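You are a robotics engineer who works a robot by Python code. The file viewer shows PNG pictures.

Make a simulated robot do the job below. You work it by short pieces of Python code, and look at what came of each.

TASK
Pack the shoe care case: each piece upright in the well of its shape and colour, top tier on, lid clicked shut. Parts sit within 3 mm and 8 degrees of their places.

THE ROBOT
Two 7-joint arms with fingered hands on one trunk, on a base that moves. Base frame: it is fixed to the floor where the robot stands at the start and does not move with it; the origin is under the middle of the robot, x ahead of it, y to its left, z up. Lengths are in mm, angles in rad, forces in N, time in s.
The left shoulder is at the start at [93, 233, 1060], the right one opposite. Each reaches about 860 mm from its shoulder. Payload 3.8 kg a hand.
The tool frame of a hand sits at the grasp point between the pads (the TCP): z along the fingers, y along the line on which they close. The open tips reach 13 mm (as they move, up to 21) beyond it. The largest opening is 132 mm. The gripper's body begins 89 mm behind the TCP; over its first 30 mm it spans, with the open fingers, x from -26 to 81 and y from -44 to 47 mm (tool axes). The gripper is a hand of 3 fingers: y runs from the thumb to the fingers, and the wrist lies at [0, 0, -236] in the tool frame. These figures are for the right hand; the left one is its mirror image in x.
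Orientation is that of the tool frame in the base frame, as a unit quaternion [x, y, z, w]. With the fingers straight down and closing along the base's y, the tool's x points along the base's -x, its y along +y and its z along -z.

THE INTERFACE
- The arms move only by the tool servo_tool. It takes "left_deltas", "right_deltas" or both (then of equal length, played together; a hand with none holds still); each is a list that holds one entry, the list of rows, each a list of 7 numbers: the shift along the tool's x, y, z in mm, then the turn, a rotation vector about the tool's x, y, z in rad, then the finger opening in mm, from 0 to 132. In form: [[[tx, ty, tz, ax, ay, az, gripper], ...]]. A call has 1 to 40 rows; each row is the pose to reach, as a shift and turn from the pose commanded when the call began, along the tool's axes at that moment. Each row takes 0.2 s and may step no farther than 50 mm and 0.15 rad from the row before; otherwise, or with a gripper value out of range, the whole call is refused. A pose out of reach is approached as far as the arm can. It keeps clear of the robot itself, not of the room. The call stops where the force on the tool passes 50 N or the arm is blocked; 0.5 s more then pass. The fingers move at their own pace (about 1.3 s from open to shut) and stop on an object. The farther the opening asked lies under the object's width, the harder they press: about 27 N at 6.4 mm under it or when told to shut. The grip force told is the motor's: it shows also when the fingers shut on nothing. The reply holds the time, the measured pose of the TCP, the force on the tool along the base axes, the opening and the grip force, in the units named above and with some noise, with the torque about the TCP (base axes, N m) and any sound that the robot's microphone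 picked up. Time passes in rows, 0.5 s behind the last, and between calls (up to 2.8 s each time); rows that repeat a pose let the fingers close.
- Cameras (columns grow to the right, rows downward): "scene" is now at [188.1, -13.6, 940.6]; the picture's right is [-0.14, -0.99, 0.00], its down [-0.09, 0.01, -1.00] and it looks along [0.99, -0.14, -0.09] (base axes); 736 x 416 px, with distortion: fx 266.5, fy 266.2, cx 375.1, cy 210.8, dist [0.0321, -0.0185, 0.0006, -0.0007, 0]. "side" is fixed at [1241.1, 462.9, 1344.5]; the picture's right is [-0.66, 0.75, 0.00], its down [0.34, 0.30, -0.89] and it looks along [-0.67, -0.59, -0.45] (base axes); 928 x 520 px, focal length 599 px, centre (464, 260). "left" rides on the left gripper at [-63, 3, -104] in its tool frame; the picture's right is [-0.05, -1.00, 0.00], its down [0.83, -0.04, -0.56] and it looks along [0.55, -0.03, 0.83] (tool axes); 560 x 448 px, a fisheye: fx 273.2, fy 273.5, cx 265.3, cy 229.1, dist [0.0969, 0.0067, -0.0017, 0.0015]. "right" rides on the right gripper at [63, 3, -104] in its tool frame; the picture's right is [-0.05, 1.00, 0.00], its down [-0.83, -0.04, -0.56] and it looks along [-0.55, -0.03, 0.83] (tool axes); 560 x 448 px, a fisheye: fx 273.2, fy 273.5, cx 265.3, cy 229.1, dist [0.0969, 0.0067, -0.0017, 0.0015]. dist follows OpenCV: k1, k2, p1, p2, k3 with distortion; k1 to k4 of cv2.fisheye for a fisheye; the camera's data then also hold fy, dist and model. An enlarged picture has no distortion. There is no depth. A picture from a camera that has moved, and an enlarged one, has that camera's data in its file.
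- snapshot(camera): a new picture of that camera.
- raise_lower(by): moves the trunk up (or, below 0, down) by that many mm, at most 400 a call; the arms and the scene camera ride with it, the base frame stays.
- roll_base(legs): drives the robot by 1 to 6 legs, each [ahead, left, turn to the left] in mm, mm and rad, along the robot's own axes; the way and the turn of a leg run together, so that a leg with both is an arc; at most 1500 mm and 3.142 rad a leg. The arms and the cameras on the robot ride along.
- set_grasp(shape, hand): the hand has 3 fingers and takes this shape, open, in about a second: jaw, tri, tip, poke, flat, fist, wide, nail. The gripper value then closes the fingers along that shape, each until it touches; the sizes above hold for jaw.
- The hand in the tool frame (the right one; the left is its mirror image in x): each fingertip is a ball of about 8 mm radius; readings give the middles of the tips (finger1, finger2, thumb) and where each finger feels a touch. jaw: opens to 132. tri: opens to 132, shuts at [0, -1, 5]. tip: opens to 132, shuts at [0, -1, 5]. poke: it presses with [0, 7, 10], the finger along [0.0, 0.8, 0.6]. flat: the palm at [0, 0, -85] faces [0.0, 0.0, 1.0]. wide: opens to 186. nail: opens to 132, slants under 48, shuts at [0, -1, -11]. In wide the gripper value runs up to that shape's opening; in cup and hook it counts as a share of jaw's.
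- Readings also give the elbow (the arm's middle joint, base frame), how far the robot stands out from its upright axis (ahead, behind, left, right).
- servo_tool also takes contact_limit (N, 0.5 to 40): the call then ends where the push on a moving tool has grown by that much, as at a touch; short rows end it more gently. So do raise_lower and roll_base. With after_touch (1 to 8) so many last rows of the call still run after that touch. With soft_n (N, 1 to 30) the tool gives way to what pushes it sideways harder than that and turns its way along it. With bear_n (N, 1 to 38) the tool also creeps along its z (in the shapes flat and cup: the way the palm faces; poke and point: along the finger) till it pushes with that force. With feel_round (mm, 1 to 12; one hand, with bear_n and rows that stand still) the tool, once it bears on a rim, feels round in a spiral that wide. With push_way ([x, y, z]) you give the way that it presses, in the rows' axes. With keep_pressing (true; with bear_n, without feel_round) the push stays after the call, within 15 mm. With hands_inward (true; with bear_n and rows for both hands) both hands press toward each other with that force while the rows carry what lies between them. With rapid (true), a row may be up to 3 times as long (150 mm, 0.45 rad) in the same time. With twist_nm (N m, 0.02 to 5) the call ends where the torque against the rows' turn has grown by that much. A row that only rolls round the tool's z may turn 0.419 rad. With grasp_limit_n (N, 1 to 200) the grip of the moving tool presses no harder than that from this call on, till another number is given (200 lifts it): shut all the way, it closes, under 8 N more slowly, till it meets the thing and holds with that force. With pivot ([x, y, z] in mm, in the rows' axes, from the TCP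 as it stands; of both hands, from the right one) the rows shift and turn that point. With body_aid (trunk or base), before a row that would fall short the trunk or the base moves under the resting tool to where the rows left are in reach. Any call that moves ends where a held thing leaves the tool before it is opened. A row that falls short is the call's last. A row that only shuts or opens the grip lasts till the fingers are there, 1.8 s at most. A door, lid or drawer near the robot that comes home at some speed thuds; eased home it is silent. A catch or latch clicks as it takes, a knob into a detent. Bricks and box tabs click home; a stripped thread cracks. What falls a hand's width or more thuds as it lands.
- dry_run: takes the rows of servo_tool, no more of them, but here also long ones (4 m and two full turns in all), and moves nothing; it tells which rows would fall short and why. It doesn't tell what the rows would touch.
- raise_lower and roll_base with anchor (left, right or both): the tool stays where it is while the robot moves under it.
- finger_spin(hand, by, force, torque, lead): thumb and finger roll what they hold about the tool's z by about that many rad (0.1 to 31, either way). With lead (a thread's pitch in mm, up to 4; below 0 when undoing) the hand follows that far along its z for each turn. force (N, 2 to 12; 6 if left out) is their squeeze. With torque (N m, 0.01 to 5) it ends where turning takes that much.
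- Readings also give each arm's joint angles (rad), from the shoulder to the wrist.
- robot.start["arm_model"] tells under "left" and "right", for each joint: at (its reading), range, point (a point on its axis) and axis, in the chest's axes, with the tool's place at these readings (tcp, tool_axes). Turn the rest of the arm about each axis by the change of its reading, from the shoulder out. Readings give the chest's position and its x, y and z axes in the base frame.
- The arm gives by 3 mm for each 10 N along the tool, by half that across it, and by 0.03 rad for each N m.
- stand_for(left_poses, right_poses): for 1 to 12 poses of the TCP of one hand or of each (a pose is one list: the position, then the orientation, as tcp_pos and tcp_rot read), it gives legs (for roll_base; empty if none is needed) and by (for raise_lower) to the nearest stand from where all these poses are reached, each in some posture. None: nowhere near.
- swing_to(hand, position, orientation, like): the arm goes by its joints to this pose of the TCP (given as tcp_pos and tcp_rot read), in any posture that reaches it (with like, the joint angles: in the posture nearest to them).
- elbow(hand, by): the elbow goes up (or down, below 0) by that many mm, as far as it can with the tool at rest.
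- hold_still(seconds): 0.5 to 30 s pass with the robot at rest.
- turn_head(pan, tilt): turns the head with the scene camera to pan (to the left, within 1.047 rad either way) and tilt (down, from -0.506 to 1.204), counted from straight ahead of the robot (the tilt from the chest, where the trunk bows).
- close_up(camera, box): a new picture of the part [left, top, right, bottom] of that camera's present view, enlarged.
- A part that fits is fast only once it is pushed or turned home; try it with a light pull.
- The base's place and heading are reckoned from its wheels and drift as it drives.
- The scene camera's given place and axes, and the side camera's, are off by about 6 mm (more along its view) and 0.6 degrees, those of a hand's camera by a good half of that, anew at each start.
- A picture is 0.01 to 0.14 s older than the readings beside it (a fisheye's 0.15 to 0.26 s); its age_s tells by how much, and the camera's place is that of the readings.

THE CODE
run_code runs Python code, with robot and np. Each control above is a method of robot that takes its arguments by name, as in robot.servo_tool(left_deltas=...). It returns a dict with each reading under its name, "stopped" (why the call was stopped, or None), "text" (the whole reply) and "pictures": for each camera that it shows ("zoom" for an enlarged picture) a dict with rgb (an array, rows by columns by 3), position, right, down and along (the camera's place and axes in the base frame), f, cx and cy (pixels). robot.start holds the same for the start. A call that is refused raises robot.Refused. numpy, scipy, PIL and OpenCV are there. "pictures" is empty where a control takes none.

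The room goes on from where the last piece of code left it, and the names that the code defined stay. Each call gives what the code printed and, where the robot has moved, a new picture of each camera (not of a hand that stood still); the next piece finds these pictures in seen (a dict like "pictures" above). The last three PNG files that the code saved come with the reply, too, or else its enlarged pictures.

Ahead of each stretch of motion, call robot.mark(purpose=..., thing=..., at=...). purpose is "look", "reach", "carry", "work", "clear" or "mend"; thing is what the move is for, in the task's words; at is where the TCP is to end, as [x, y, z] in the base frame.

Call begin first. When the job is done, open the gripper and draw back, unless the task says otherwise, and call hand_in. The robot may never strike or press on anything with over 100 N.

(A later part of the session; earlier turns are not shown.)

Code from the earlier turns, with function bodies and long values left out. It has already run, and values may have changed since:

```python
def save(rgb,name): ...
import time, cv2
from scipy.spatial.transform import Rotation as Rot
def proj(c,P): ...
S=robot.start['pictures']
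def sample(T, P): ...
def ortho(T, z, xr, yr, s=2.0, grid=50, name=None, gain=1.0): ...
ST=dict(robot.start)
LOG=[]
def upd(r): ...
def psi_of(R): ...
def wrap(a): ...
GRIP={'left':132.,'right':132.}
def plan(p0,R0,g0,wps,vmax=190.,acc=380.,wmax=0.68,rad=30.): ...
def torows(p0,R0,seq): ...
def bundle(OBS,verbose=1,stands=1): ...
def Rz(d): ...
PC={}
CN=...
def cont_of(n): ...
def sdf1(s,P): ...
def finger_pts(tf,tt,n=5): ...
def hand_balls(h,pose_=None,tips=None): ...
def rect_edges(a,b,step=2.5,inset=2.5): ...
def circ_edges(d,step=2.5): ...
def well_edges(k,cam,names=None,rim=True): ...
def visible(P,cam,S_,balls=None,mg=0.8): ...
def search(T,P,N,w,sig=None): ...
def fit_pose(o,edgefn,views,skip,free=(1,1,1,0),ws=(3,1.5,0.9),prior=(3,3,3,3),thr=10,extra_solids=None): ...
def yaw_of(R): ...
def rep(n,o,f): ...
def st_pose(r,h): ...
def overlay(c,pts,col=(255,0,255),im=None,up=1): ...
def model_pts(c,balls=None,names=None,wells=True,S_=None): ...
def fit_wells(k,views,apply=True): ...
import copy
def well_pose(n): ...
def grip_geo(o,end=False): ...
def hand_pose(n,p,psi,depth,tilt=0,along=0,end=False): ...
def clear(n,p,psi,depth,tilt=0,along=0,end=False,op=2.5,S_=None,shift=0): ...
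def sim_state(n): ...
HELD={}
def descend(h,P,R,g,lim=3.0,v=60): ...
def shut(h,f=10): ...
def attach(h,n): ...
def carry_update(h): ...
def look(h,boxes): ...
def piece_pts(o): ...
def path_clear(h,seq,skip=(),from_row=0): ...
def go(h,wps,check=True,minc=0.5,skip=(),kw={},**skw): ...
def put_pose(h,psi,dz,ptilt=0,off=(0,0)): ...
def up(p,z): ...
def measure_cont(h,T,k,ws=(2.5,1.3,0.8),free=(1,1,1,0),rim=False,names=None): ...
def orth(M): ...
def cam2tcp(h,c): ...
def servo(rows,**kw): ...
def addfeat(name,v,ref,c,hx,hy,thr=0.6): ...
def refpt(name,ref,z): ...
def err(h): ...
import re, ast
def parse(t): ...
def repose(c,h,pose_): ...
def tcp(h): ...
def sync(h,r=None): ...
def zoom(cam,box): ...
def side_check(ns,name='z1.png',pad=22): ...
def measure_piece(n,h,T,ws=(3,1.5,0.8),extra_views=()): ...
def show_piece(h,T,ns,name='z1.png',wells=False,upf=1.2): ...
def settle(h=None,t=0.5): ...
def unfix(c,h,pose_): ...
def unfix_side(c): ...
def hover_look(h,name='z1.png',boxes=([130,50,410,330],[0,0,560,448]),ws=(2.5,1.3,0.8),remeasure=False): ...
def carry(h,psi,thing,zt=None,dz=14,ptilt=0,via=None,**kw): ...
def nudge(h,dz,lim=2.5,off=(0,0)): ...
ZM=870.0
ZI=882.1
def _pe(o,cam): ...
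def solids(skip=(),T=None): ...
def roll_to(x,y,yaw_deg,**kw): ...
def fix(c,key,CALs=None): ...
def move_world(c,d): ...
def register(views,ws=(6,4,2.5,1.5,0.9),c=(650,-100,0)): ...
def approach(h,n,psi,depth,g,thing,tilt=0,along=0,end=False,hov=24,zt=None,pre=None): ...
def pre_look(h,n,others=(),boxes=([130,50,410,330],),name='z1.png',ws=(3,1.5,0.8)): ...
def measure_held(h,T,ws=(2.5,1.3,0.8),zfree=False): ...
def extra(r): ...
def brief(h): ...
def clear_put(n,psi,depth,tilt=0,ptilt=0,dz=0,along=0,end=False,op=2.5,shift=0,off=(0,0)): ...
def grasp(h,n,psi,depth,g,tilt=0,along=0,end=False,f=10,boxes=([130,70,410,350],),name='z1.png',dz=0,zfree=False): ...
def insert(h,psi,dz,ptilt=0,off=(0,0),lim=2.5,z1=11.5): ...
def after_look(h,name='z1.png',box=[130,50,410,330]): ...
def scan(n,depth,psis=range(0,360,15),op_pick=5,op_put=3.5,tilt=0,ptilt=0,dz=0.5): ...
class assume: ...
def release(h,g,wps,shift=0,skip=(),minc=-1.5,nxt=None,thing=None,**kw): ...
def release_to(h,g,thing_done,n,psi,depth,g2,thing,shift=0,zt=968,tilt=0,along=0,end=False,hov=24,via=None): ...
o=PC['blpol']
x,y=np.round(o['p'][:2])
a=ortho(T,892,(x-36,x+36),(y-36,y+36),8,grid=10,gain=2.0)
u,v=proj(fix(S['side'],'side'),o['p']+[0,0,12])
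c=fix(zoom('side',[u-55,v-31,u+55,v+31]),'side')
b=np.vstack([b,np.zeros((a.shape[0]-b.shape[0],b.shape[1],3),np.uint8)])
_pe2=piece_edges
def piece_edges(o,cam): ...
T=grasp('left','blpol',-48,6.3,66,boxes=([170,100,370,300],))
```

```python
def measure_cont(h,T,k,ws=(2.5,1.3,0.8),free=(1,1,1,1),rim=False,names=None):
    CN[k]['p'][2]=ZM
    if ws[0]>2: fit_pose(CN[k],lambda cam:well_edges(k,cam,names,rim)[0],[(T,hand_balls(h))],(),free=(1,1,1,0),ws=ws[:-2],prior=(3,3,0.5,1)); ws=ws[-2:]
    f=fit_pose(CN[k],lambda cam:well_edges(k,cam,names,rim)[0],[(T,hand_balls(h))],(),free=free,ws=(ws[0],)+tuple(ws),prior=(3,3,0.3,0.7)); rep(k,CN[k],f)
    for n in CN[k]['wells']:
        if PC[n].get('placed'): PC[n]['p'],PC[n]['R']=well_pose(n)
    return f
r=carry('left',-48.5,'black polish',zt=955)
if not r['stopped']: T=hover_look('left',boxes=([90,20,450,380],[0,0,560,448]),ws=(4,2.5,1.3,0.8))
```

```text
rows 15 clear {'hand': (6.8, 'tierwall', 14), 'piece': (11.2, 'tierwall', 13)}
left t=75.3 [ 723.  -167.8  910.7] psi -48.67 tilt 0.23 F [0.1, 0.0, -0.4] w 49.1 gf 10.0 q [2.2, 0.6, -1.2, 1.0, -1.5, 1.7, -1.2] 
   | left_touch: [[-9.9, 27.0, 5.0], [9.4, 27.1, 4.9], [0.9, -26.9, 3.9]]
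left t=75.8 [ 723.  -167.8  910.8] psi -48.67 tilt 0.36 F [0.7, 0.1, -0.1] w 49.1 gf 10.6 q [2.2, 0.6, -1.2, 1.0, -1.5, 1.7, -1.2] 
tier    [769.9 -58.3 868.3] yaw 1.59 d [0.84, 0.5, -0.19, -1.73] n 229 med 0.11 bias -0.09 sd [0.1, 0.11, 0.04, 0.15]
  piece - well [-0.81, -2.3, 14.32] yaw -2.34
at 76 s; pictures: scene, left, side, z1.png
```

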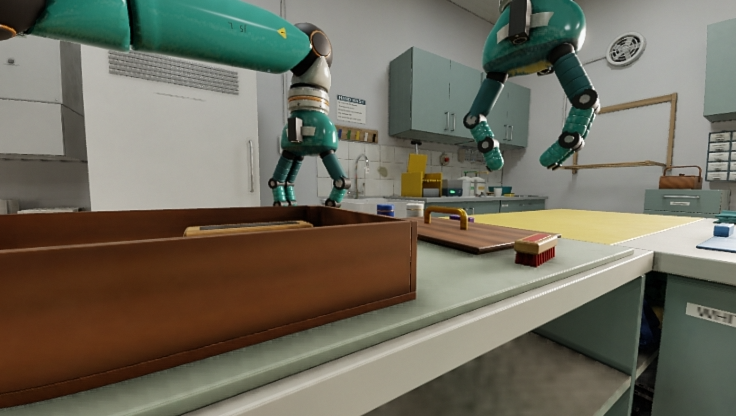

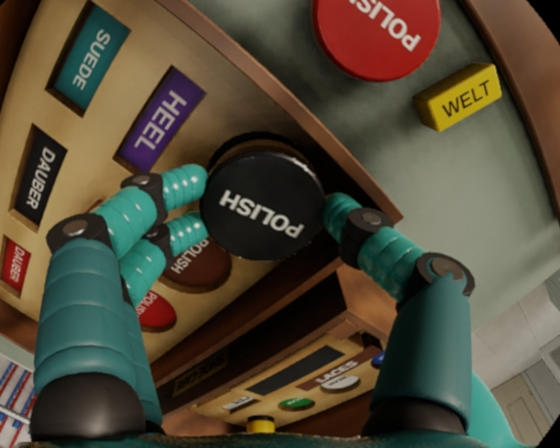

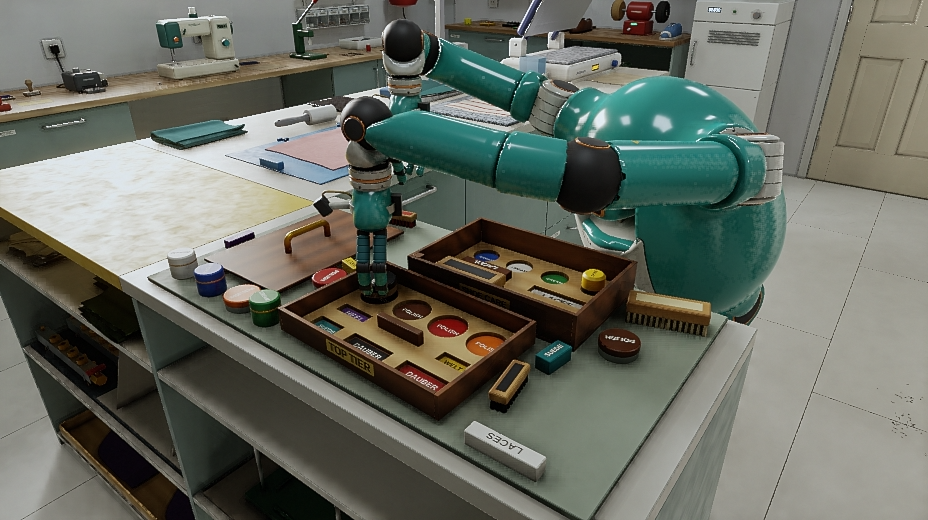

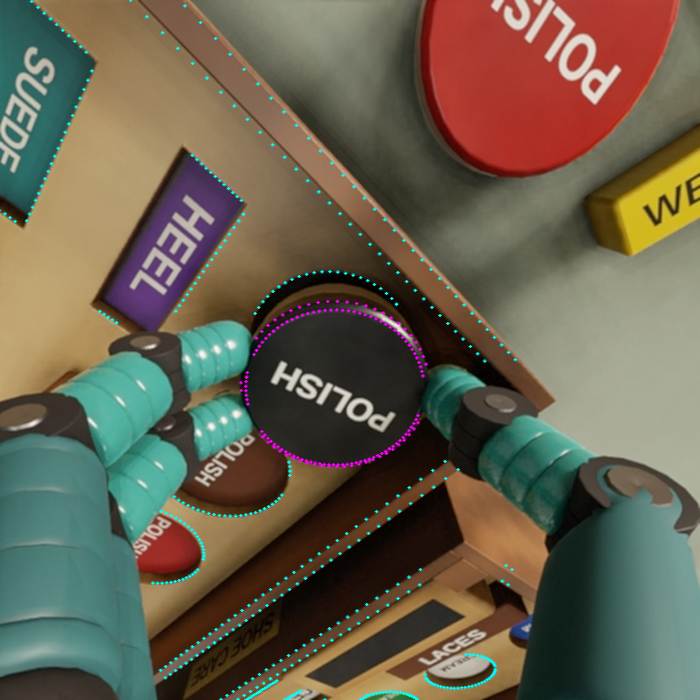

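```python
r=insert('left',-48.5,0); after_look('left')
```

```text
piece - well [-0.81, -2.3, 14.32] yaw -2.34
left t=77.1 [ 724.2 -163.5  897.3] psi -48.16 tilt 0.26 F [0.0, -1.0, 0.5] w 49.1 gf 10.2 q [2.1, 0.6, -1.2, 1.0, -1.5, 1.7, -1.1] 
   | left_touch: [[-9.8, 26.5, 4.6], [10.2, 27.7, 5.2], [0.8, -27.0, 4.6]]
  piece - well [0.3, 2.05, 0.84] yaw -1.83
tier    [771.7 -57.  865.9] yaw 1.42 d [1.83, 1.27, -0.17, -4.1] n 299 med 0.27 bias -0.23 sd [0.08, 0.1, 0.04, 0.12]
  piece - well [-1.26, 0.68, 3.21] yaw -1.67
at 77 s; pictures: scene, left, side, z1.png
```

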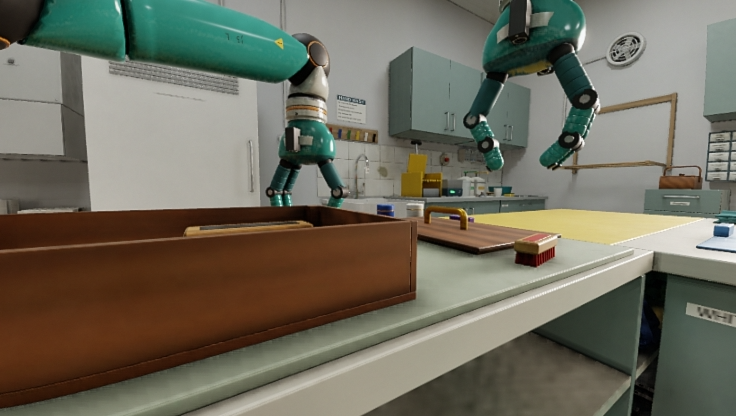

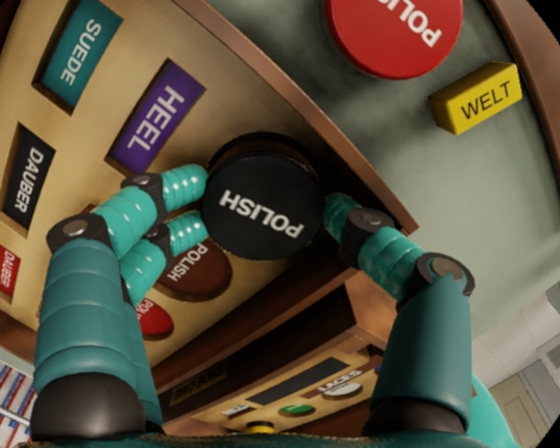

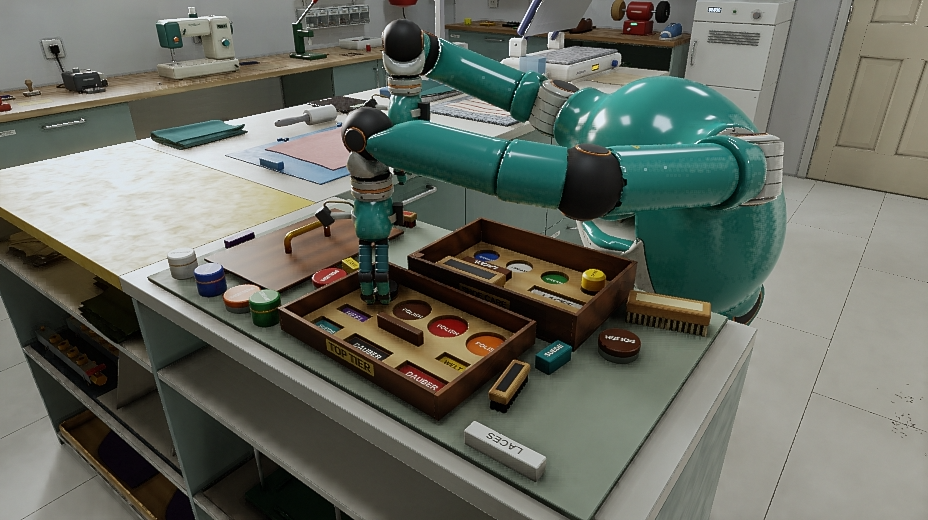

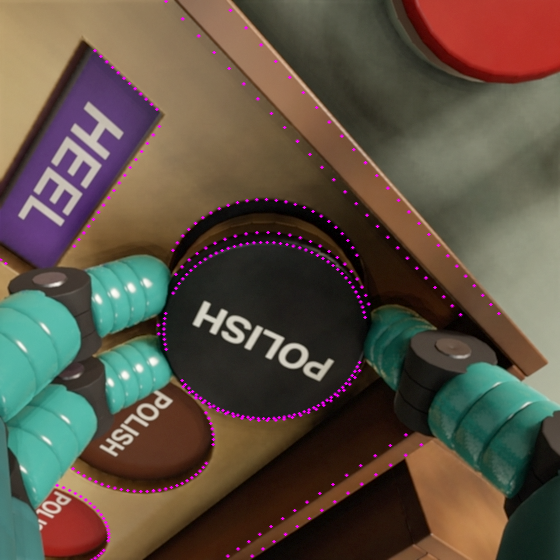

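```python
def well_edges(k,cam,names=None,rim=True,near=False):
    o=CN[k]; c=o['R'].T@(cam-o['p']); out=[]; tag=[]
    for n,w in o['wells'].items():
        if (names and n not in names) or PC[n].get('placed'): continue
        for e in (rect_edges(w[2],w[3]) if w[3] else circ_edges(w[2])):
            P=np.array([w[0]+e[0],w[1]+e[1],ZI-ZM]); nn=np.array([e[2],e[3],0]); sl=(c-P)@nn/(c[2]-P[2])
            if (-0.3<sl<0.0) or (near and sl<0): continue
            out.append(np.r_[P,nn]); tag.append(n)
    if rim:
        for a,b in((200,300),(188,288)):
            for e in rect_edges(a,b,4,20): out.append([e[0],e[1],o['H'],e[2],e[3],0]); tag.append('rim')
    return np.array(out).reshape(-1,6),np.array(tag)
settle('left'); T=look('left',([90,20,450,380],[0,0,560,448])); vw=[(T,hand_balls('left'))]
for nm,kw,fr in(('near',dict(rim=False,near=True),0),('near z',dict(rim=False,near=True),1),('near+rim z',dict(rim=True,near=True),1),('all z',dict(rim=False),1)):
    t=dict(p=np.array([770,-58.7,ZM]),R=Rz(1.6)); CN['tier'].update(copy.deepcopy(t))
    f=fit_pose(CN['tier'],lambda cam:well_edges('tier',cam,**kw)[0],vw,(),free=(1,1,1,fr),ws=(3,2,1.3,0.8),prior=(3,3,0.3,1)); rep(nm,CN['tier'],f); err('left')
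    if nm=='near+rim z': save(np.hstack([overlay(c,model_pts(c,hand_balls('left'),['blpol']),up=1.4) for c in T]),'z1.png')
```

```text
left t=77.6 [ 724.1 -163.4  897.3] psi -48.16 tilt 0.36 F [-0.4, 0.1, 1.3] w 49.1 gf 9.5 q [2.1, 0.6, -1.2, 1.0, -1.5, 1.7, -1.1] 
near    [770.7 -58.1 870. ] yaw 1.56 d [0.67, 0.55, -0.04, 0.0] n 160 med 0.15 bias 0.01 sd [0.07, 0.08, 0.04]
  piece - well [-0.58, 2.05, -0.89] yaw -1.80
near z  [770.6 -58.2 870.1] yaw 1.57 d [0.63, 0.5, -0.03, 0.13] n 157 med 0.13 bias 0.03 sd [0.1, 0.11, 0.05, 0.19]
  piece - well [-0.57, 2.12, -1.02] yaw -1.82
near+rim z [770.9 -58.7 869.5] yaw 1.40 d [0.95, -0.02, -0.2, -0.47] n 479 med 0.24 bias 0.01 sd [0.06, 0.05, 0.04, 0.07]
  piece - well [-0.57, 2.5, -0.42] yaw -1.65
all z   [771.3 -57.6 867.8] yaw 1.37 d [1.27, 1.15, -0.23, -2.2] n 289 med 0.27 bias -0.14 sd [0.08, 0.09, 0.04, 0.12]
  piece - well [-0.87, 1.31, 1.31] yaw -1.62
at 78 s; pictures: scene, side, z1.png
```

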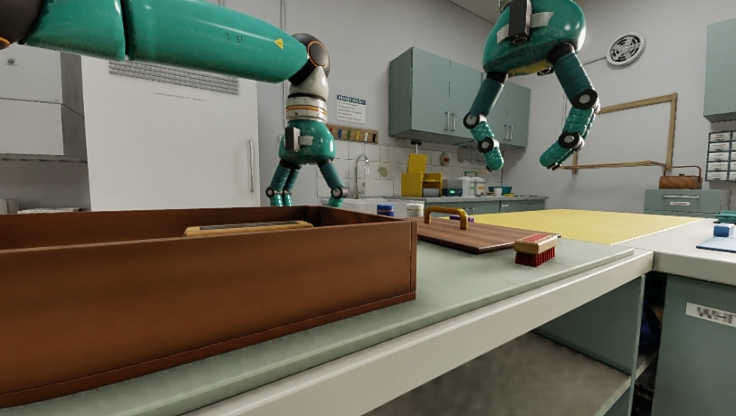

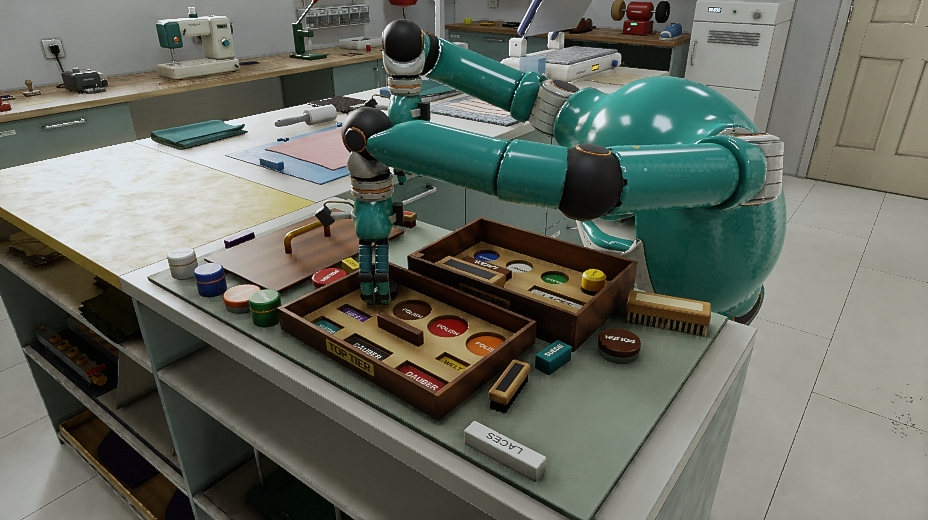

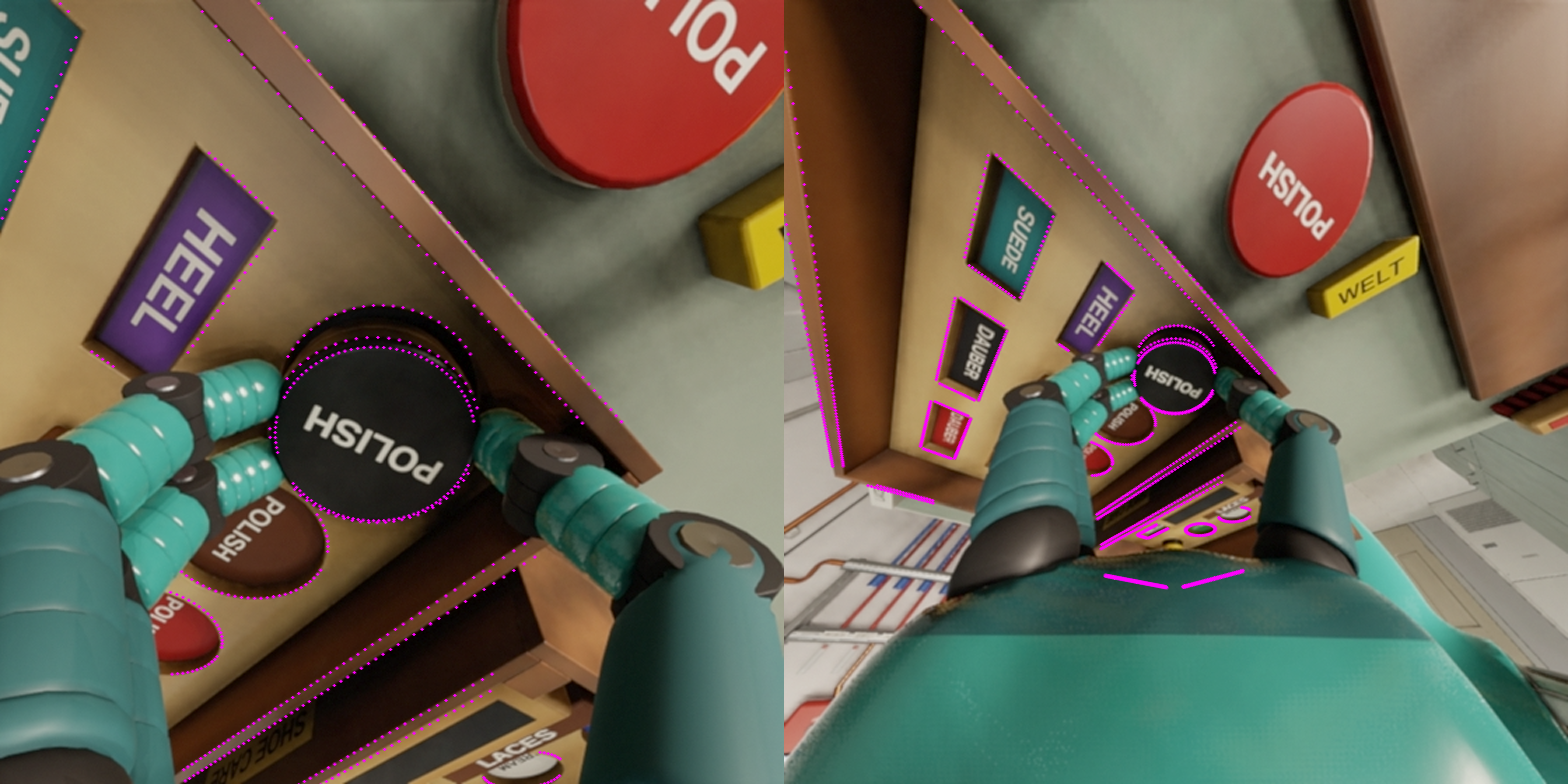

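```python
def get_cmd(h,verbose=False):
    tips=np.array(ST[h+'_fingertips'],float); A=[];B=[]
    for s in([0.0,0,0],[120.3,0.2,-40.4],[-120.6,0.7,-40.7],[0.4,120.5,-40.2],[0.8,-120.2,-40.9]):
        t=robot.dry_run(**{h+'_deltas':[[list(s)+[0,0,0,float(GRIP[h])]]]})['text']
        if verbose: print(t)
        l=[l for l in t.split('\n') if 'fingertips at the last pose' in l][0]; B+=ast.literal_eval(l.split('): ')[1]); A+=list(tips+s)
    A=np.array(A); B=np.array(B); a,b=A.mean(0),B.mean(0); u,s,vt=np.linalg.svd((B-b).T@(A-a)); R=u@np.diag([1,1,np.linalg.det(u@vt)])@vt
    res=np.abs((A-a)@R.T+b-B).max(); return b-R@a,R,res
t0=time.time(); p,R,res=get_cmd('left',True); print(p,psi_of(R),np.degrees(np.arccos(-R[2,2])),res,time.time()-t0); print(tcp('left')[0]-p)
p,R,res=get_cmd('right'); print(p,psi_of(R),np.degrees(np.arccos(-R[2,2])),res); print(tcp('right')[0]-p)
save(np.zeros((8,8,3)),'z1.png')
```

```text
every row is in reach
left fingertips at the last pose, as now bent (base frame): [[756.0, -152.0, 891.0], [740.0, -133.0, 891.0], [699.0, -186.0, 893.0]]
every row is in reach
left fingertips at the last pose, as now bent (base frame): [[676.0, -62.0, 932.0], [661.0, -43.0, 932.0], [619.0, -96.0, 933.0]]
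left hand would fall short: row 1 (row 1: the arm is stretched; short by 71.0 mm and 0.0 rad; no clear posture reaches the last pose from here; it does with the base 200.0 mm ahead and 0.0 to the left; it does with the tool turned by [-0.384, -0.349, 0.0] rad about the base axes; with body_aid the robot looks for a place from which the rows are in reach)
left fingertips at the last pose, as now bent (base frame): [[837.0, -241.0, 932.0], [821.0, -223.0, 932.0], [780.0, -276.0, 933.0]]
every row is in reach
left fingertips at the last pose, as now bent (base frame): [[845.0, -71.0, 931.0], [830.0, -53.0, 931.0], [789.0, -106.0, 932.0]]
every row is in reach
left fingertips at the last pose, as now bent (base frame): [[666.0, -231.0, 933.0], [650.0, -213.0, 933.0], [609.0, -266.0, 934.0]]
[ 723.8 -164.   896.4] -48.2637005993924 0.2710610476693635 0.6777618943601738 1.678074598312378
[0.3 0.6 0.9]
[ 493.1 -334.   983.7] 110.22823885738289 0.3052799315222751 0.9261253249444508
[-0.2  0.1  1.1]
at 78 s; pictures: scene, side, z1.png
```

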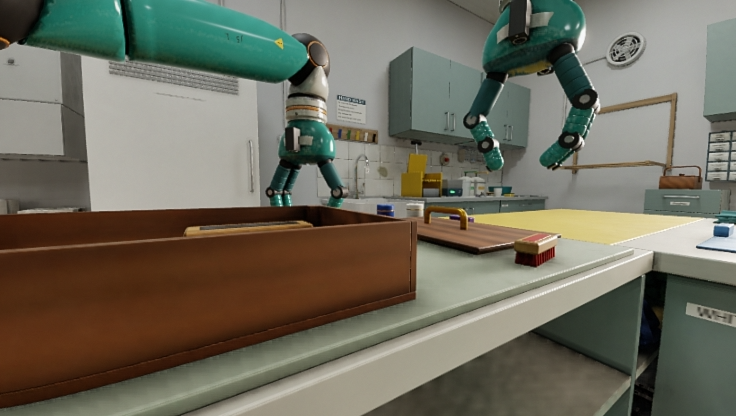

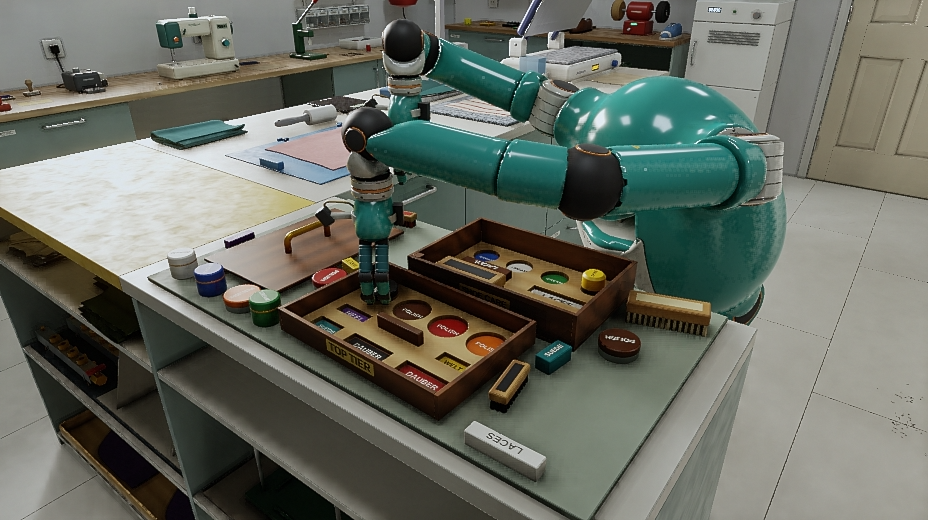

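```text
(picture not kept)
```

```python
CMD={}; PRED={}; ELOG=[]
def cmd(h):
    if h not in CMD:
        p,R,res=get_cmd(h)
        if h in PRED and np.linalg.norm(PRED[h][0]-p)<1.2:
            p=(p+PRED[h][0])/2; R=R@Rot.from_rotvec(0.5*Rot.from_matrix(R.T@PRED[h][1]).as_rotvec()).as_matrix()
        CMD[h]=(p,R); ELOG.append((h,(tcp(h)[0]-p).round(1).tolist()))
    return CMD[h]
def servo(rows,**kw):
    n=max(len(v) for v in rows.values()); base={h:cmd(h) for h in rows}
    a={h+'_deltas':[v+[v[-1]]*(n-len(v))] for h,v in rows.items()}
    r=upd(robot.servo_tool(**a,**kw)); LOG.append(r['text'])
    for h,v in rows.items():
        GRIP[h]=v[-1][6]; p,R=base[h]; CMD.pop(h,None); PRED.pop(h,None)
        if not r['stopped']:
            PRED[h]=(p+R@np.array(v[-1][:3]),R@Rot.from_rotvec(v[-1][3:6]).as_matrix())
            if np.abs(v[-1][:6]).max()==0: CMD[h]=PRED[h]
        brief(h)
        if h in PRED: print('   e',(tcp(h)[0]-PRED[h][0]).round(1).tolist(),end='')
    extra(r); return r
def mkrows(h,wps,**kw):
    p0,R0=cmd(h); return torows(p0,R0,plan(p0,R0,GRIP[h],wps,**kw))
def go(h,wps,check=True,minc=0.5,skip=(),kw={},**skw):
    p0,R0=cmd(h); seq=plan(p0,R0,GRIP[h],wps,**kw); c=path_clear(h,seq,skip); print('rows',len(seq),'clear',c)
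    if check and min(v[0] for v in c.values())<minc: raise Exception('too close')
    rows=torows(p0,R0,seq); t=robot.dry_run(**{h+'_deltas':[rows]})['text']
    if not t.startswith('every row'): print(t); raise Exception('reach')
    return servo({h:rows},**skw)
def insert(h,psi,dz,ptilt=0,off=(0,0),lim=2.5,z1=11.5):
    e=err(h); P1,R=put_pose(h,psi,min(e[2],max(z1,e[2]-3)),ptilt,off); P2,_=put_pose(h,psi,dz,ptilt,off); p0,R0=cmd(h)
    n=int(np.ceil((P1[2]-P2[2])/3.0)); seq=[(P1,R,GRIP[h])]+[(P1+(P2-P1)*k/n,R,GRIP[h]) for k in range(1,n+1)]
    r=servo({h:torows(p0,R0,seq)},contact_limit=lim); err(h); return r
def measure_cont(h,T,k,ws=(2.5,1.3,0.8),free=(1,1,1,1),rim=False,names=None):
    CN[k]['p'][2]=ZM; vw=[(T,hand_balls(h))]
    if ws[0]>2: fit_pose(CN[k],lambda cam:well_edges(k,cam,None,True,True)[0],vw,(),free=(1,1,1,0),ws=ws[:-1],prior=(3,3,0.5,1)); ws=ws[-2:]
    f=fit_pose(CN[k],lambda cam:well_edges(k,cam,names,rim,True)[0],vw,(),free=free,ws=(ws[0],)+tuple(ws),prior=(3,3,0.15,0.4)); rep(k,CN[k],f)
    for n in CN[k]['wells']:
        if PC[n].get('placed'): PC[n]['p'],PC[n]['R']=well_pose(n)
    return f
def let_go(h,g,thing,shift=0):
    p0,R0=tcp(h); robot.mark(purpose="clear",thing=thing,at=p0.tolist())
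    m=HELD.pop(h)['n']; PC[m]['placed']=True; PC[m]['p'],PC[m]['R']=well_pose(m)
    servo({h:[[0,shift,0,0,0,0,float(g)]]*(2 if shift else 1)}); return m
def release_to(h,g,thing_done,n,psi,depth,g2,thing,shift=0,zt=968,tilt=0,along=0,end=False,hov=24,via=None):
    m=let_go(h,g,thing_done,shift); o=PC[n]; P,R=hand_pose(n,o['p'],psi,depth,tilt,along,end)
    p1,R1=cmd(h); robot.mark(purpose="reach",thing=thing,at=P.tolist())
    return go(h,[(up(p1,zt),None,None)]+(via or [])+[(up(P,zt),R,g2),(up(P,o['p'][2]+o['h']+hov),None,None)],skip=(m,),minc=-2.5)
CN['tier'].update(p=np.array([770.7,-58.1,ZM]),R=Rz(1.56))
release_to('left',57,'black polish','brpol',-70,6.3,66,'brown polish',zt=960)
T=pre_look('left','brpol',[],boxes=([150,70,390,310],),ws=(3,2,1.2,0.7))
```

```text
left t=78.7 [ 724.1 -163.3  896.8] psi -48.16 tilt 0.36 F [-0.4, 0.2, 0.0] w 56.1 gf 0.0 q [2.1, 0.6, -1.2, 1.0, -1.5, 1.7, -1.1] 
   e [0.3, 0.7, 0.4]rows 15 clear {'hand': (4.0, 'tierwall', 0)}
left t=82.1 [603.  178.7 918.2] psi -69.89 tilt 0.26 F [0.0, 0.1, -0.6] w 65.1 gf 0.0 q [1.8, 1.8, -1.0, 2.3, -1.2, 1.6, -1.5] 
   e [-0.8, -1.1, 2.2]left t=82.6 [603.  178.6 918.3] psi -69.89 tilt 0.26 F [0.3, 0.1, 0.7] w 65.1 gf 0.2 q [1.8, 1.8, -1.0, 2.3, -1.2, 1.6, -1.5] 
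brpol   [604.8 179.5 870. ] yaw -0.24 d [0.46, -0.44, 0.0, 0.0] n 177 med 0.05 bias 0.00 sd [0.06, 0.06]
at 83 s; pictures: scene, left, side, z1.png
```

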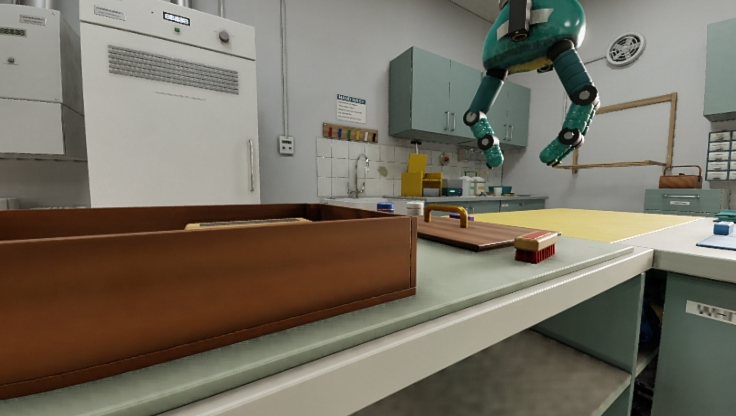

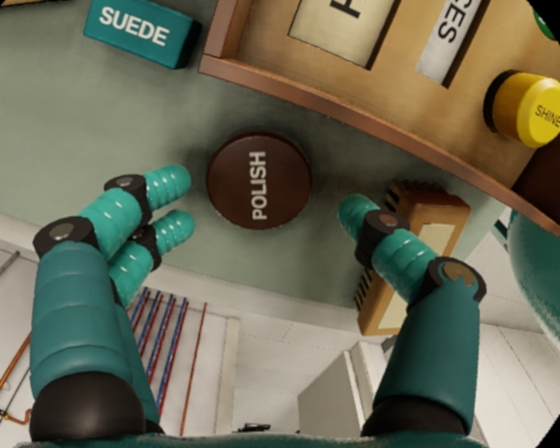

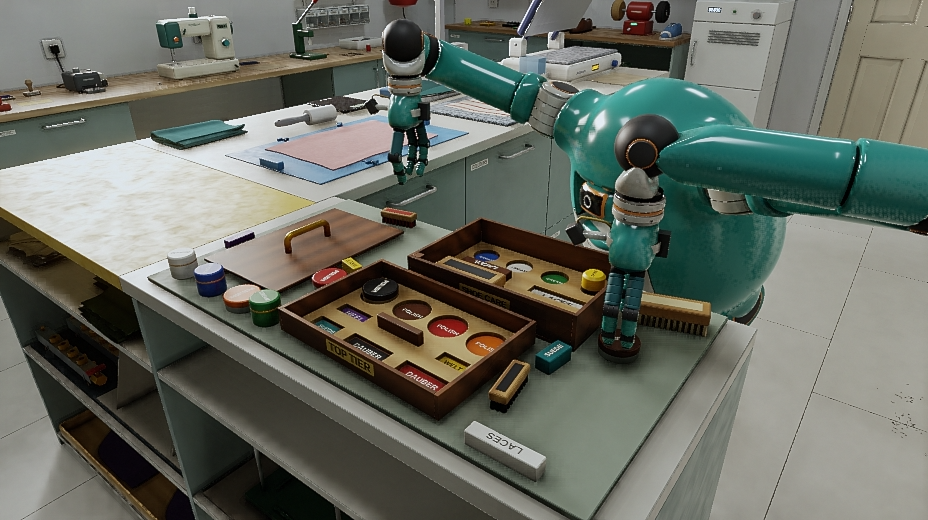

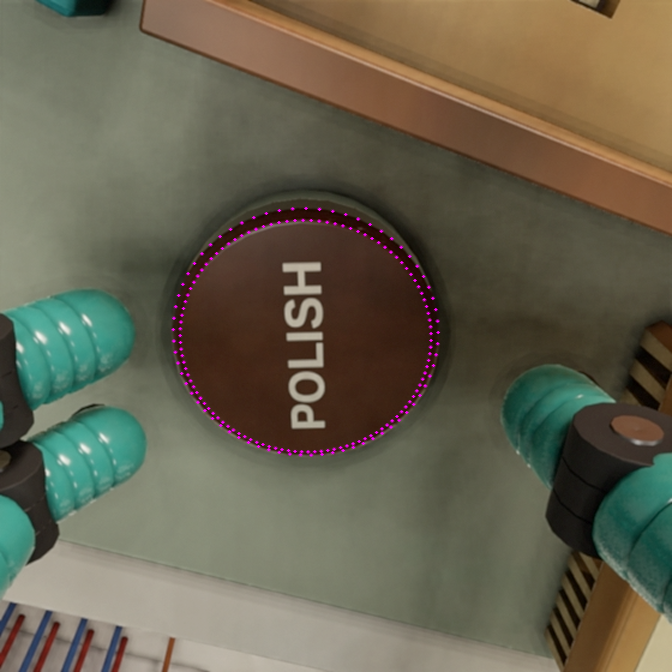

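```python
def grasp(h,n,psi,depth,g,tilt=0,along=0,end=False,f=10,boxes=([130,70,410,350],),name='z0.png',dz=0,zfree=False,tol=1.5):
    o=PC[n]; P,R=hand_pose(n,o['p'],psi,depth,tilt,along,end); w=o['dims'][1 if end else 0]
    print('target',P,clear(n,o['p'],psi,depth,tilt,along,end,op=(g-w)/2))
    r=descend(h,P+[0,0,dz],R,g)
    if r['stopped']: raise Exception('touch on the way down')
    ez=tcp(h)[0][2]-P[2]; s=float(ez-0.3) if ez>tol else 0.
    servo({h:([[0,0,s,0,0,0,float(g)]] if s else [])+[[0,0,s,0,0,0,0.]]*3},grasp_limit_n=f); print('   tips',ST[h+'_fingertips']); attach(h,n)
    T=look(h,boxes); measure_held(h,T,zfree=zfree); show_piece(h,T,[n],name,upf=0.8)
    tc=ST.get(h+'_touch'); print('   depth %.1f'%(o['p'][2]+o['h']-tcp(h)[0][2]+4.7)); return T
T=grasp('left','brpol',-70,6.5,66,boxes=([170,100,370,300],))
r=carry('left',-30.5,'brown polish',zt=962)
if not r['stopped']: T=hover_look('left',boxes=([90,20,450,380],[0,0,560,448]),ws=(3,2,1.3,0.8))
```

```text
target [604.2 179.3 890.5] {'f': (35.6, 'suede'), 't': (22.6, 'casewall'), 'fZ': (7.3, 'mat'), 'tZ': (7.3, 'mat')}
left t=84.2 [603.1 179.4 890.6] psi -69.80 tilt 0.26 F [-0.8, -0.6, 0.4] w 65.1 gf 0.1 q [1.7, 1.8, -1.0, 2.3, -1.3, 1.5, -1.5] 
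   e [-1.1, 0.1, 0.1]left t=85.7 [602.9 179.4 890.6] psi -69.89 tilt 0.26 F [-0.4, 0.7, 0.6] w 49.1 gf 10.1 q [1.7, 1.8, -1.0, 2.3, -1.3, 1.5, -1.5] 
   e [-1.4, 0.2, -0.0]   | left_touch: [[-8.7, 27.4, 4.4], [9.6, 26.1, 5.2], [-1.1, -27.2, 5.1]]
   tips [[-11.6, 32.6, 5.2], [11.6, 32.8, 5.3], [0.5, -32.9, 4.3]]
brpol   [602.6 180.  870. ] yaw -0.24 d [-2.18, 0.5, 0.0, 0.0] n 155 med 0.15 bias 0.05 sd [0.08, 0.07]
  in tool [0.7, 0.07, 20.6] rel yaw -69.65
   depth 6.1
rows 13 clear {'hand': (10.0, 'blpol', 12), 'piece': (9.3, 'casewall', 3)}
left t=88.7 [722.4 -95.2 908.6] psi -30.60 tilt 0.41 F [0.5, -1.1, -1.0] w 48.8 gf 9.5 q [2.1, 0.8, -1.2, 1.3, -1.5, 1.7, -0.8] 
   e [-0.1, -0.4, -2.0]   | left_touch: [[-9.8, 27.4, 4.5], [9.9, 26.9, 4.8], [-0.8, -26.6, 3.7]]
left t=89.2 [722.3 -95.1 908.8] psi -30.60 tilt 0.36 F [-0.8, -0.1, 0.5] w 48.8 gf 10.0 q [2.1, 0.8, -1.2, 1.3, -1.5, 1.7, -0.8] 
tier    [770.2 -59.5 869.6] yaw 1.59 d [0.17, -0.96, 0.04, -0.43] n 156 med 0.10 bias 0.03 sd [0.08, 0.1, 0.04, 0.17]
  piece - well [0.34, 1.02, 12.63] yaw 37.46
at 89 s; pictures: scene, left, side, z0.png, z1.png
```

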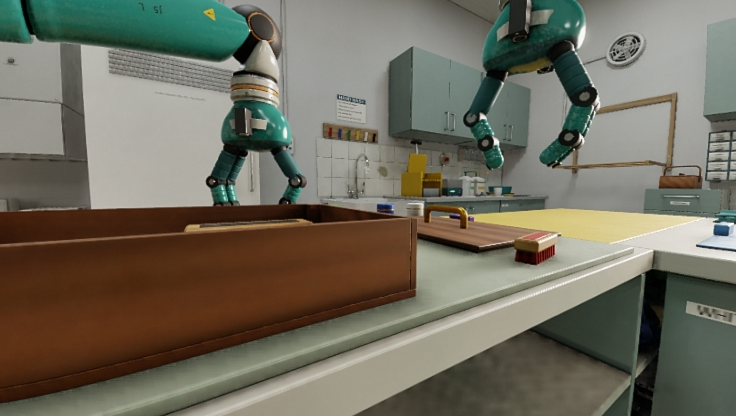

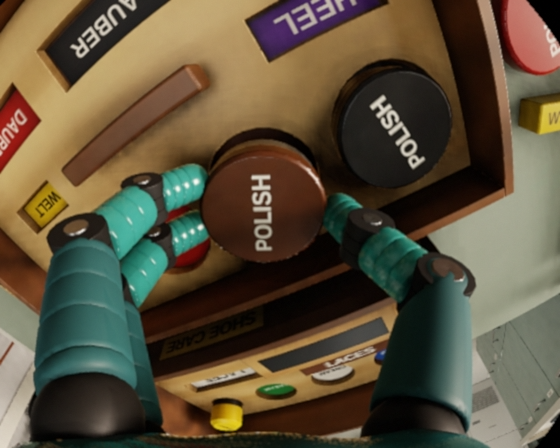

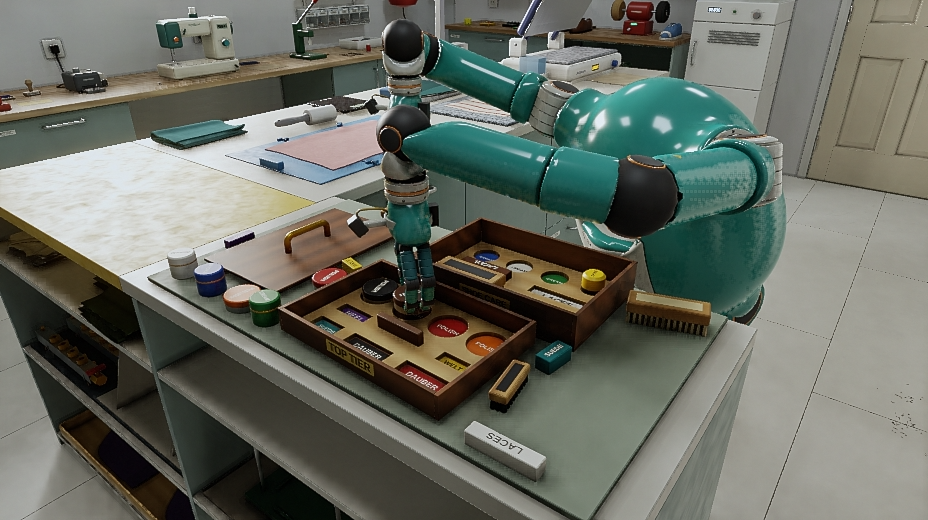

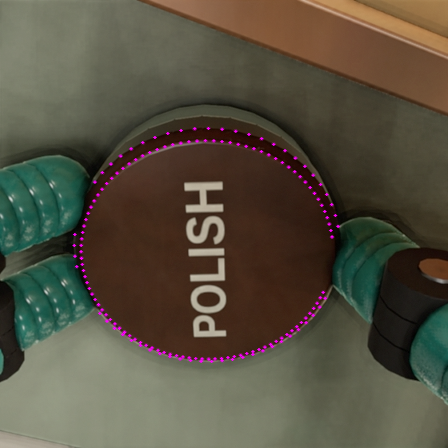

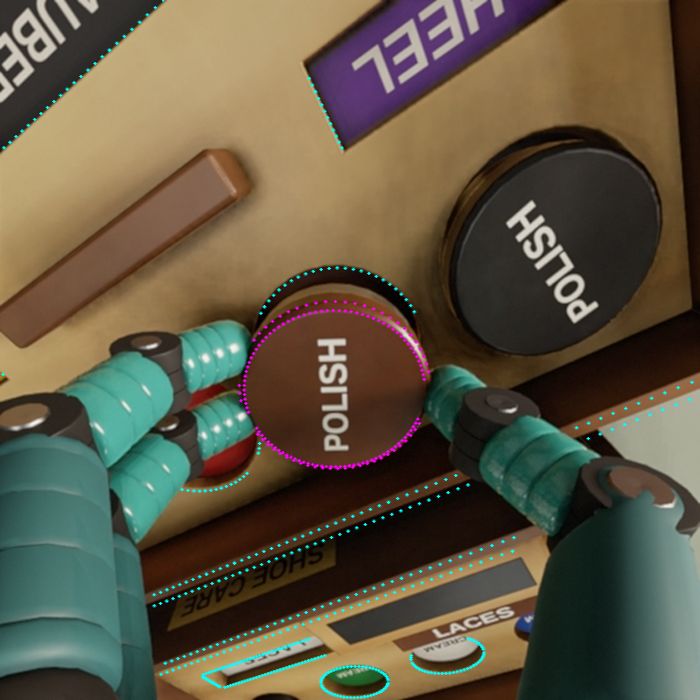

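```python
def seat(h,psi,dz=0,ok=3.3,**kw):
    r=insert(h,psi,dz,**kw); e=err(h)
    if e[2]>ok: raise Exception('not down: %.1f'%e[2])
seat('left',-30.5)
print(clear_put('wlace',-86.3,5))
release_to('left',57,'brown polish','wlace',yaw_of(PC['wlace']['R'])-90,5,32,'white laces',zt=950)
T=pre_look('left','wlace',[],boxes=([130,40,410,320],))
```

```text
piece - well [0.34, 1.02, 12.63] yaw 37.46
left t=91.1 [721.6 -97.2 895.4] psi -30.74 tilt 0.32 F [-0.4, 0.4, -0.5] w 48.8 gf 9.8 q [2.1, 0.8, -1.2, 1.3, -1.5, 1.7, -0.8] STOP: stopped in row 5 (left hand): the force on the tool changed by as much as was asked; the c
   | left_touch: [[-8.9, 26.9, 5.0], [9.9, 26.6, 6.0], [-0.6, -27.1, 4.5]]
  piece - well [-0.44, -1.01, -0.77] yaw 37.32
  piece - well [-0.44, -1.01, -0.77] yaw 37.32
{'f': (36.3, 'casewall'), 't': (14.4, 'shine'), 'fZ': (1.0, 'caseinsert'), 'tZ': (1.0, 'caseinsert')}
left t=92.0 [721.6 -97.2 895.4] psi -30.74 tilt 0.36 F [0.8, -0.6, 0.6] w 55.9 gf 0.1 q [2.1, 0.8, -1.2, 1.3, -1.5, 1.7, -0.8] 
   e [-0.2, -0.8, -1.7]rows 13 clear {'hand': (5.8, 'blpol', 0)}
left t=95.1 [859.2 179.7 913.6] psi -85.87 tilt 0.23 F [0.5, 0.2, -0.2] w 31.0 gf 0.1 q [1.9, 1.2, -1.1, 1.0, -1.5, 1.8, -2.5] 
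   e [1.0, 0.6, -0.7]left t=95.6 [859.2 179.7 913.5] psi -85.87 tilt 0.23 F [-0.3, 0.6, -0.1] w 31.0 gf 0.1 q [1.9, 1.2, -1.1, 1.0, -1.5, 1.8, -2.5] 
wlace   [856.9 179.  870. ] yaw 4.20 d [-0.85, -0.15, 0.22, 0.0] n 84 med 0.03 bias -0.01 sd [0.06, 0.17, 0.14]
at 96 s; pictures: scene, left, side, z1.png
```

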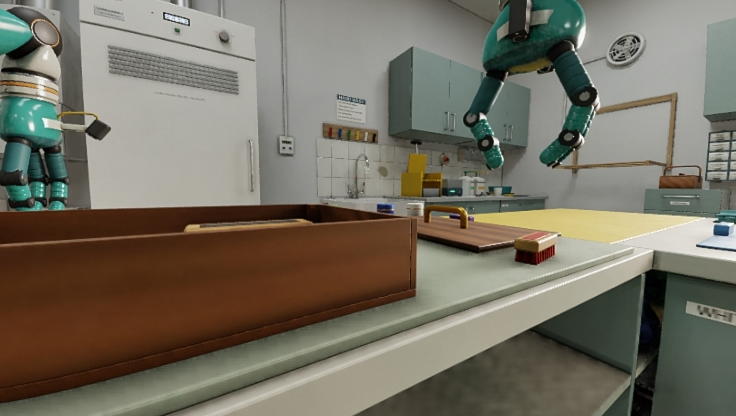

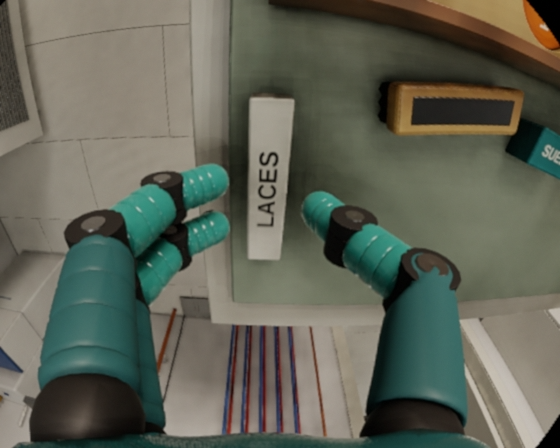

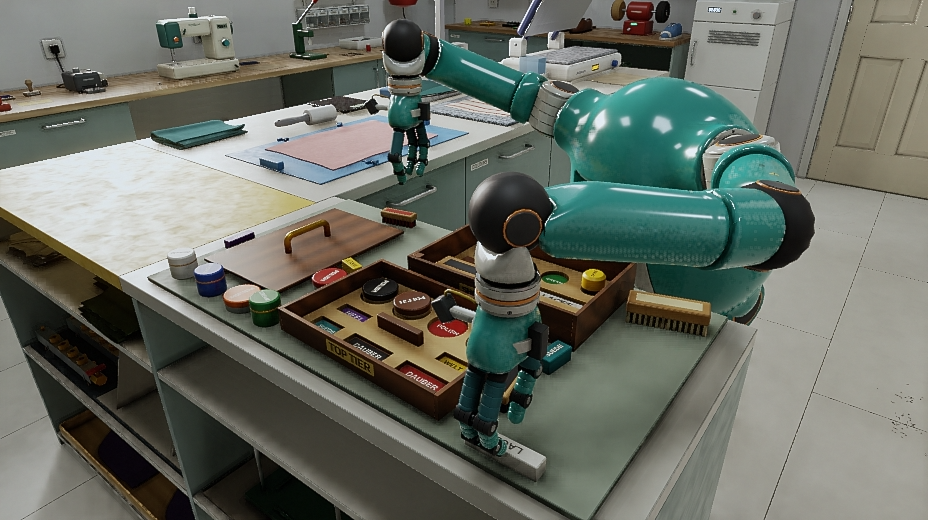

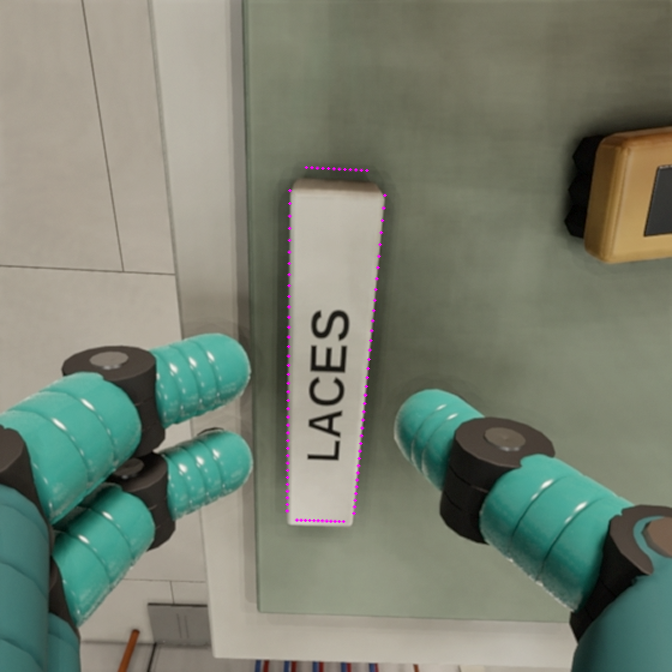

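```python
from scipy.ndimage import gaussian_filter1d
def coarse_fit(o,edgefn,views,skip,rng=5.0):
    us=np.arange(-rng*1.5-1,rng*1.5+1,0.1); G=[];NN=[]
    for T,balls in views:
        cam=T[0]['position']; E=edgefn(cam); P=o['p']+E[:,:3]@o['R'].T; N=E[:,3:]@o['R'].T; N[:,2]=0; N/=np.linalg.norm(N,axis=1,keepdims=True)
        v=visible(P,cam,solids(skip),balls); P,N=P[v],N[v]; Tn=np.cross([0,0,1.],N); prof=0; ok=np.ones(len(P),bool)
        for t in(-0.6,0,0.6):
            im=sample(T,P[:,None]+N[:,None]*us[None,:,None]+Tn[:,None]*t).astype(np.float32); ok&=(im.sum(2)>0).all(1); prof=prof+np.sqrt(im+4)*16/3
        g=np.linalg.norm(gaussian_filter1d(prof,4,axis=1,order=1),axis=2)/0.1; G.append(np.sqrt(np.minimum(g[ok],80))); NN.append(N[ok])
    G=np.vstack(G); N=np.vstack(NN); ds=np.arange(-rng,rng+0.01,0.2); DX,DY=np.meshgrid(ds,ds,indexing='ij')
    idx=np.clip(np.round((N[:,0,None,None]*DX+N[:,1,None,None]*DY-us[0])/0.1).astype(int),0,len(us)-1)
    sc=np.take_along_axis(G,idx.reshape(len(G),-1),1).sum(0); j=sc.argmax(); d=np.array([DX.ravel()[j],DY.ravel()[j],0]); o['p']=o['p']+d; return d
def measure_piece(n,h,T,ws=(1.5,1.0,0.7),extra_views=(),rng=5):
    o=PC[n]; vw=[(T,hand_balls(h))]+list(extra_views); ef=lambda cam:piece_edges(o,cam); d=0
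    if o['shape']=='box': fit_pose(o,ef,vw,(n,),free=(1,1,1,0),ws=(3,1.5))
    d=coarse_fit(o,ef,vw,(n,),rng); f=fit_pose(o,ef,vw,(n,),free=(1,1,o['shape']=='box',0),ws=(1.0,0.7)); print('coarse',d[:2],end=' '); rep(n,o,f); return f
def measure_held(h,T,ws=None,zfree=False,rng=3.5):
    carry_update(h); n=HELD[h]['n']; o=PC[n]; f=measure_piece(n,h,T,rng=rng); attach(h,n)
    print('  in tool',HELD[h]['p'].round(2).tolist(),'rel yaw %.2f'%wrap(psi_of(tcp(h)[1])-yaw_of(o['R']))); return f
measure_piece('wlace','left',T)
T=grasp('left','wlace',yaw_of(PC['wlace']['R'])-90,5,32,boxes=([130,60,410,340],))
r=carry('left',-86.3,'white laces',zt=966)
if not r['stopped']: T=hover_look('left',boxes=([90,20,450,380],[0,0,560,448]),ws=(4,2.5,1.3,0.8))
```

```text
coarse [-0.2  2.4] wlace   [856.7 181.4 870. ] yaw 4.20 d [0.02, 0.03, -0.0, 0.0] n 96 med 0.06 bias -0.02 sd [0.06, 0.15, 0.14]
target [857.1 181.4 890.3] {'f': (71.3, 'tierwall'), 't': (37.0, 'bdaub'), 'fZ': (7.1, 'mat'), 'tZ': (7.1, 'mat')}
left t=97.2 [857.2 181.2 887.8] psi -85.87 tilt 0.23 F [-0.2, -0.3, 0.2] w 31.0 gf 0.0 q [1.9, 1.3, -1.1, 1.1, -1.5, 1.7, -2.5] 
   e [0.1, -0.2, -2.5]left t=98.6 [857.2 180.9 887.8] psi -85.87 tilt 0.23 F [-0.3, 0.5, 0.9] w 15.9 gf 9.5 q [1.9, 1.3, -1.1, 1.1, -1.5, 1.7, -2.5] 
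   e [0.1, -0.4, -2.3]   | left_touch: [[-10.5, 9.5, 5.1], [11.8, 9.6, 4.7], [0.0, -10.0, 3.6]]
   tips [[-12.2, 15.8, 5.5], [11.9, 15.5, 5.1], [0.6, -16.6, 4.0]]
coarse [ 0.1 -3.5] wlace   [856.4 178.2 870. ] yaw 3.01 d [0.11, -0.6, 0.0, 0.0] n 79 med 0.14 bias -0.10 sd [0.08, 0.14, 0.17]
  in tool [-2.7, -0.96, 17.79] rel yaw -88.87
   depth 7.2
rows 15 clear {'hand': (17.9, 'shine', 14), 'piece': (20.1, 'casewall', 9)}
left t=102.0 [551.   50.3 906.1] psi -85.22 tilt 0.26 F [0.2, -0.2, 0.4] w 15.8 gf 9.6 q [2.0, 1.3, -1.1, 2.3, -1.3, 1.6, -1.3] 
   e [-1.2, 0.6, -1.7]   | left_touch: [[-10.7, 9.3, 4.5], [12.6, 9.0, 4.7], [0.0, -10.3, 3.8]]
left t=102.5 [550.9  50.5 906.4] psi -85.22 tilt 0.11 F [0.1, -0.3, 0.4] w 15.8 gf 10.4 q [2.0, 1.3, -1.1, 2.3, -1.3, 1.6, -1.3] 
case    [552.2 -21.5 870.1] yaw 3.27 d [-0.72, -0.07, -0.02, 0.15] n 68 med 0.12 bias -0.05 sd [0.13, 0.12, 0.11, 0.31]
  piece - well [0.84, -0.02, 12.46] yaw 0.38
at 103 s; pictures: scene, left, side, z0.png, z1.png
```

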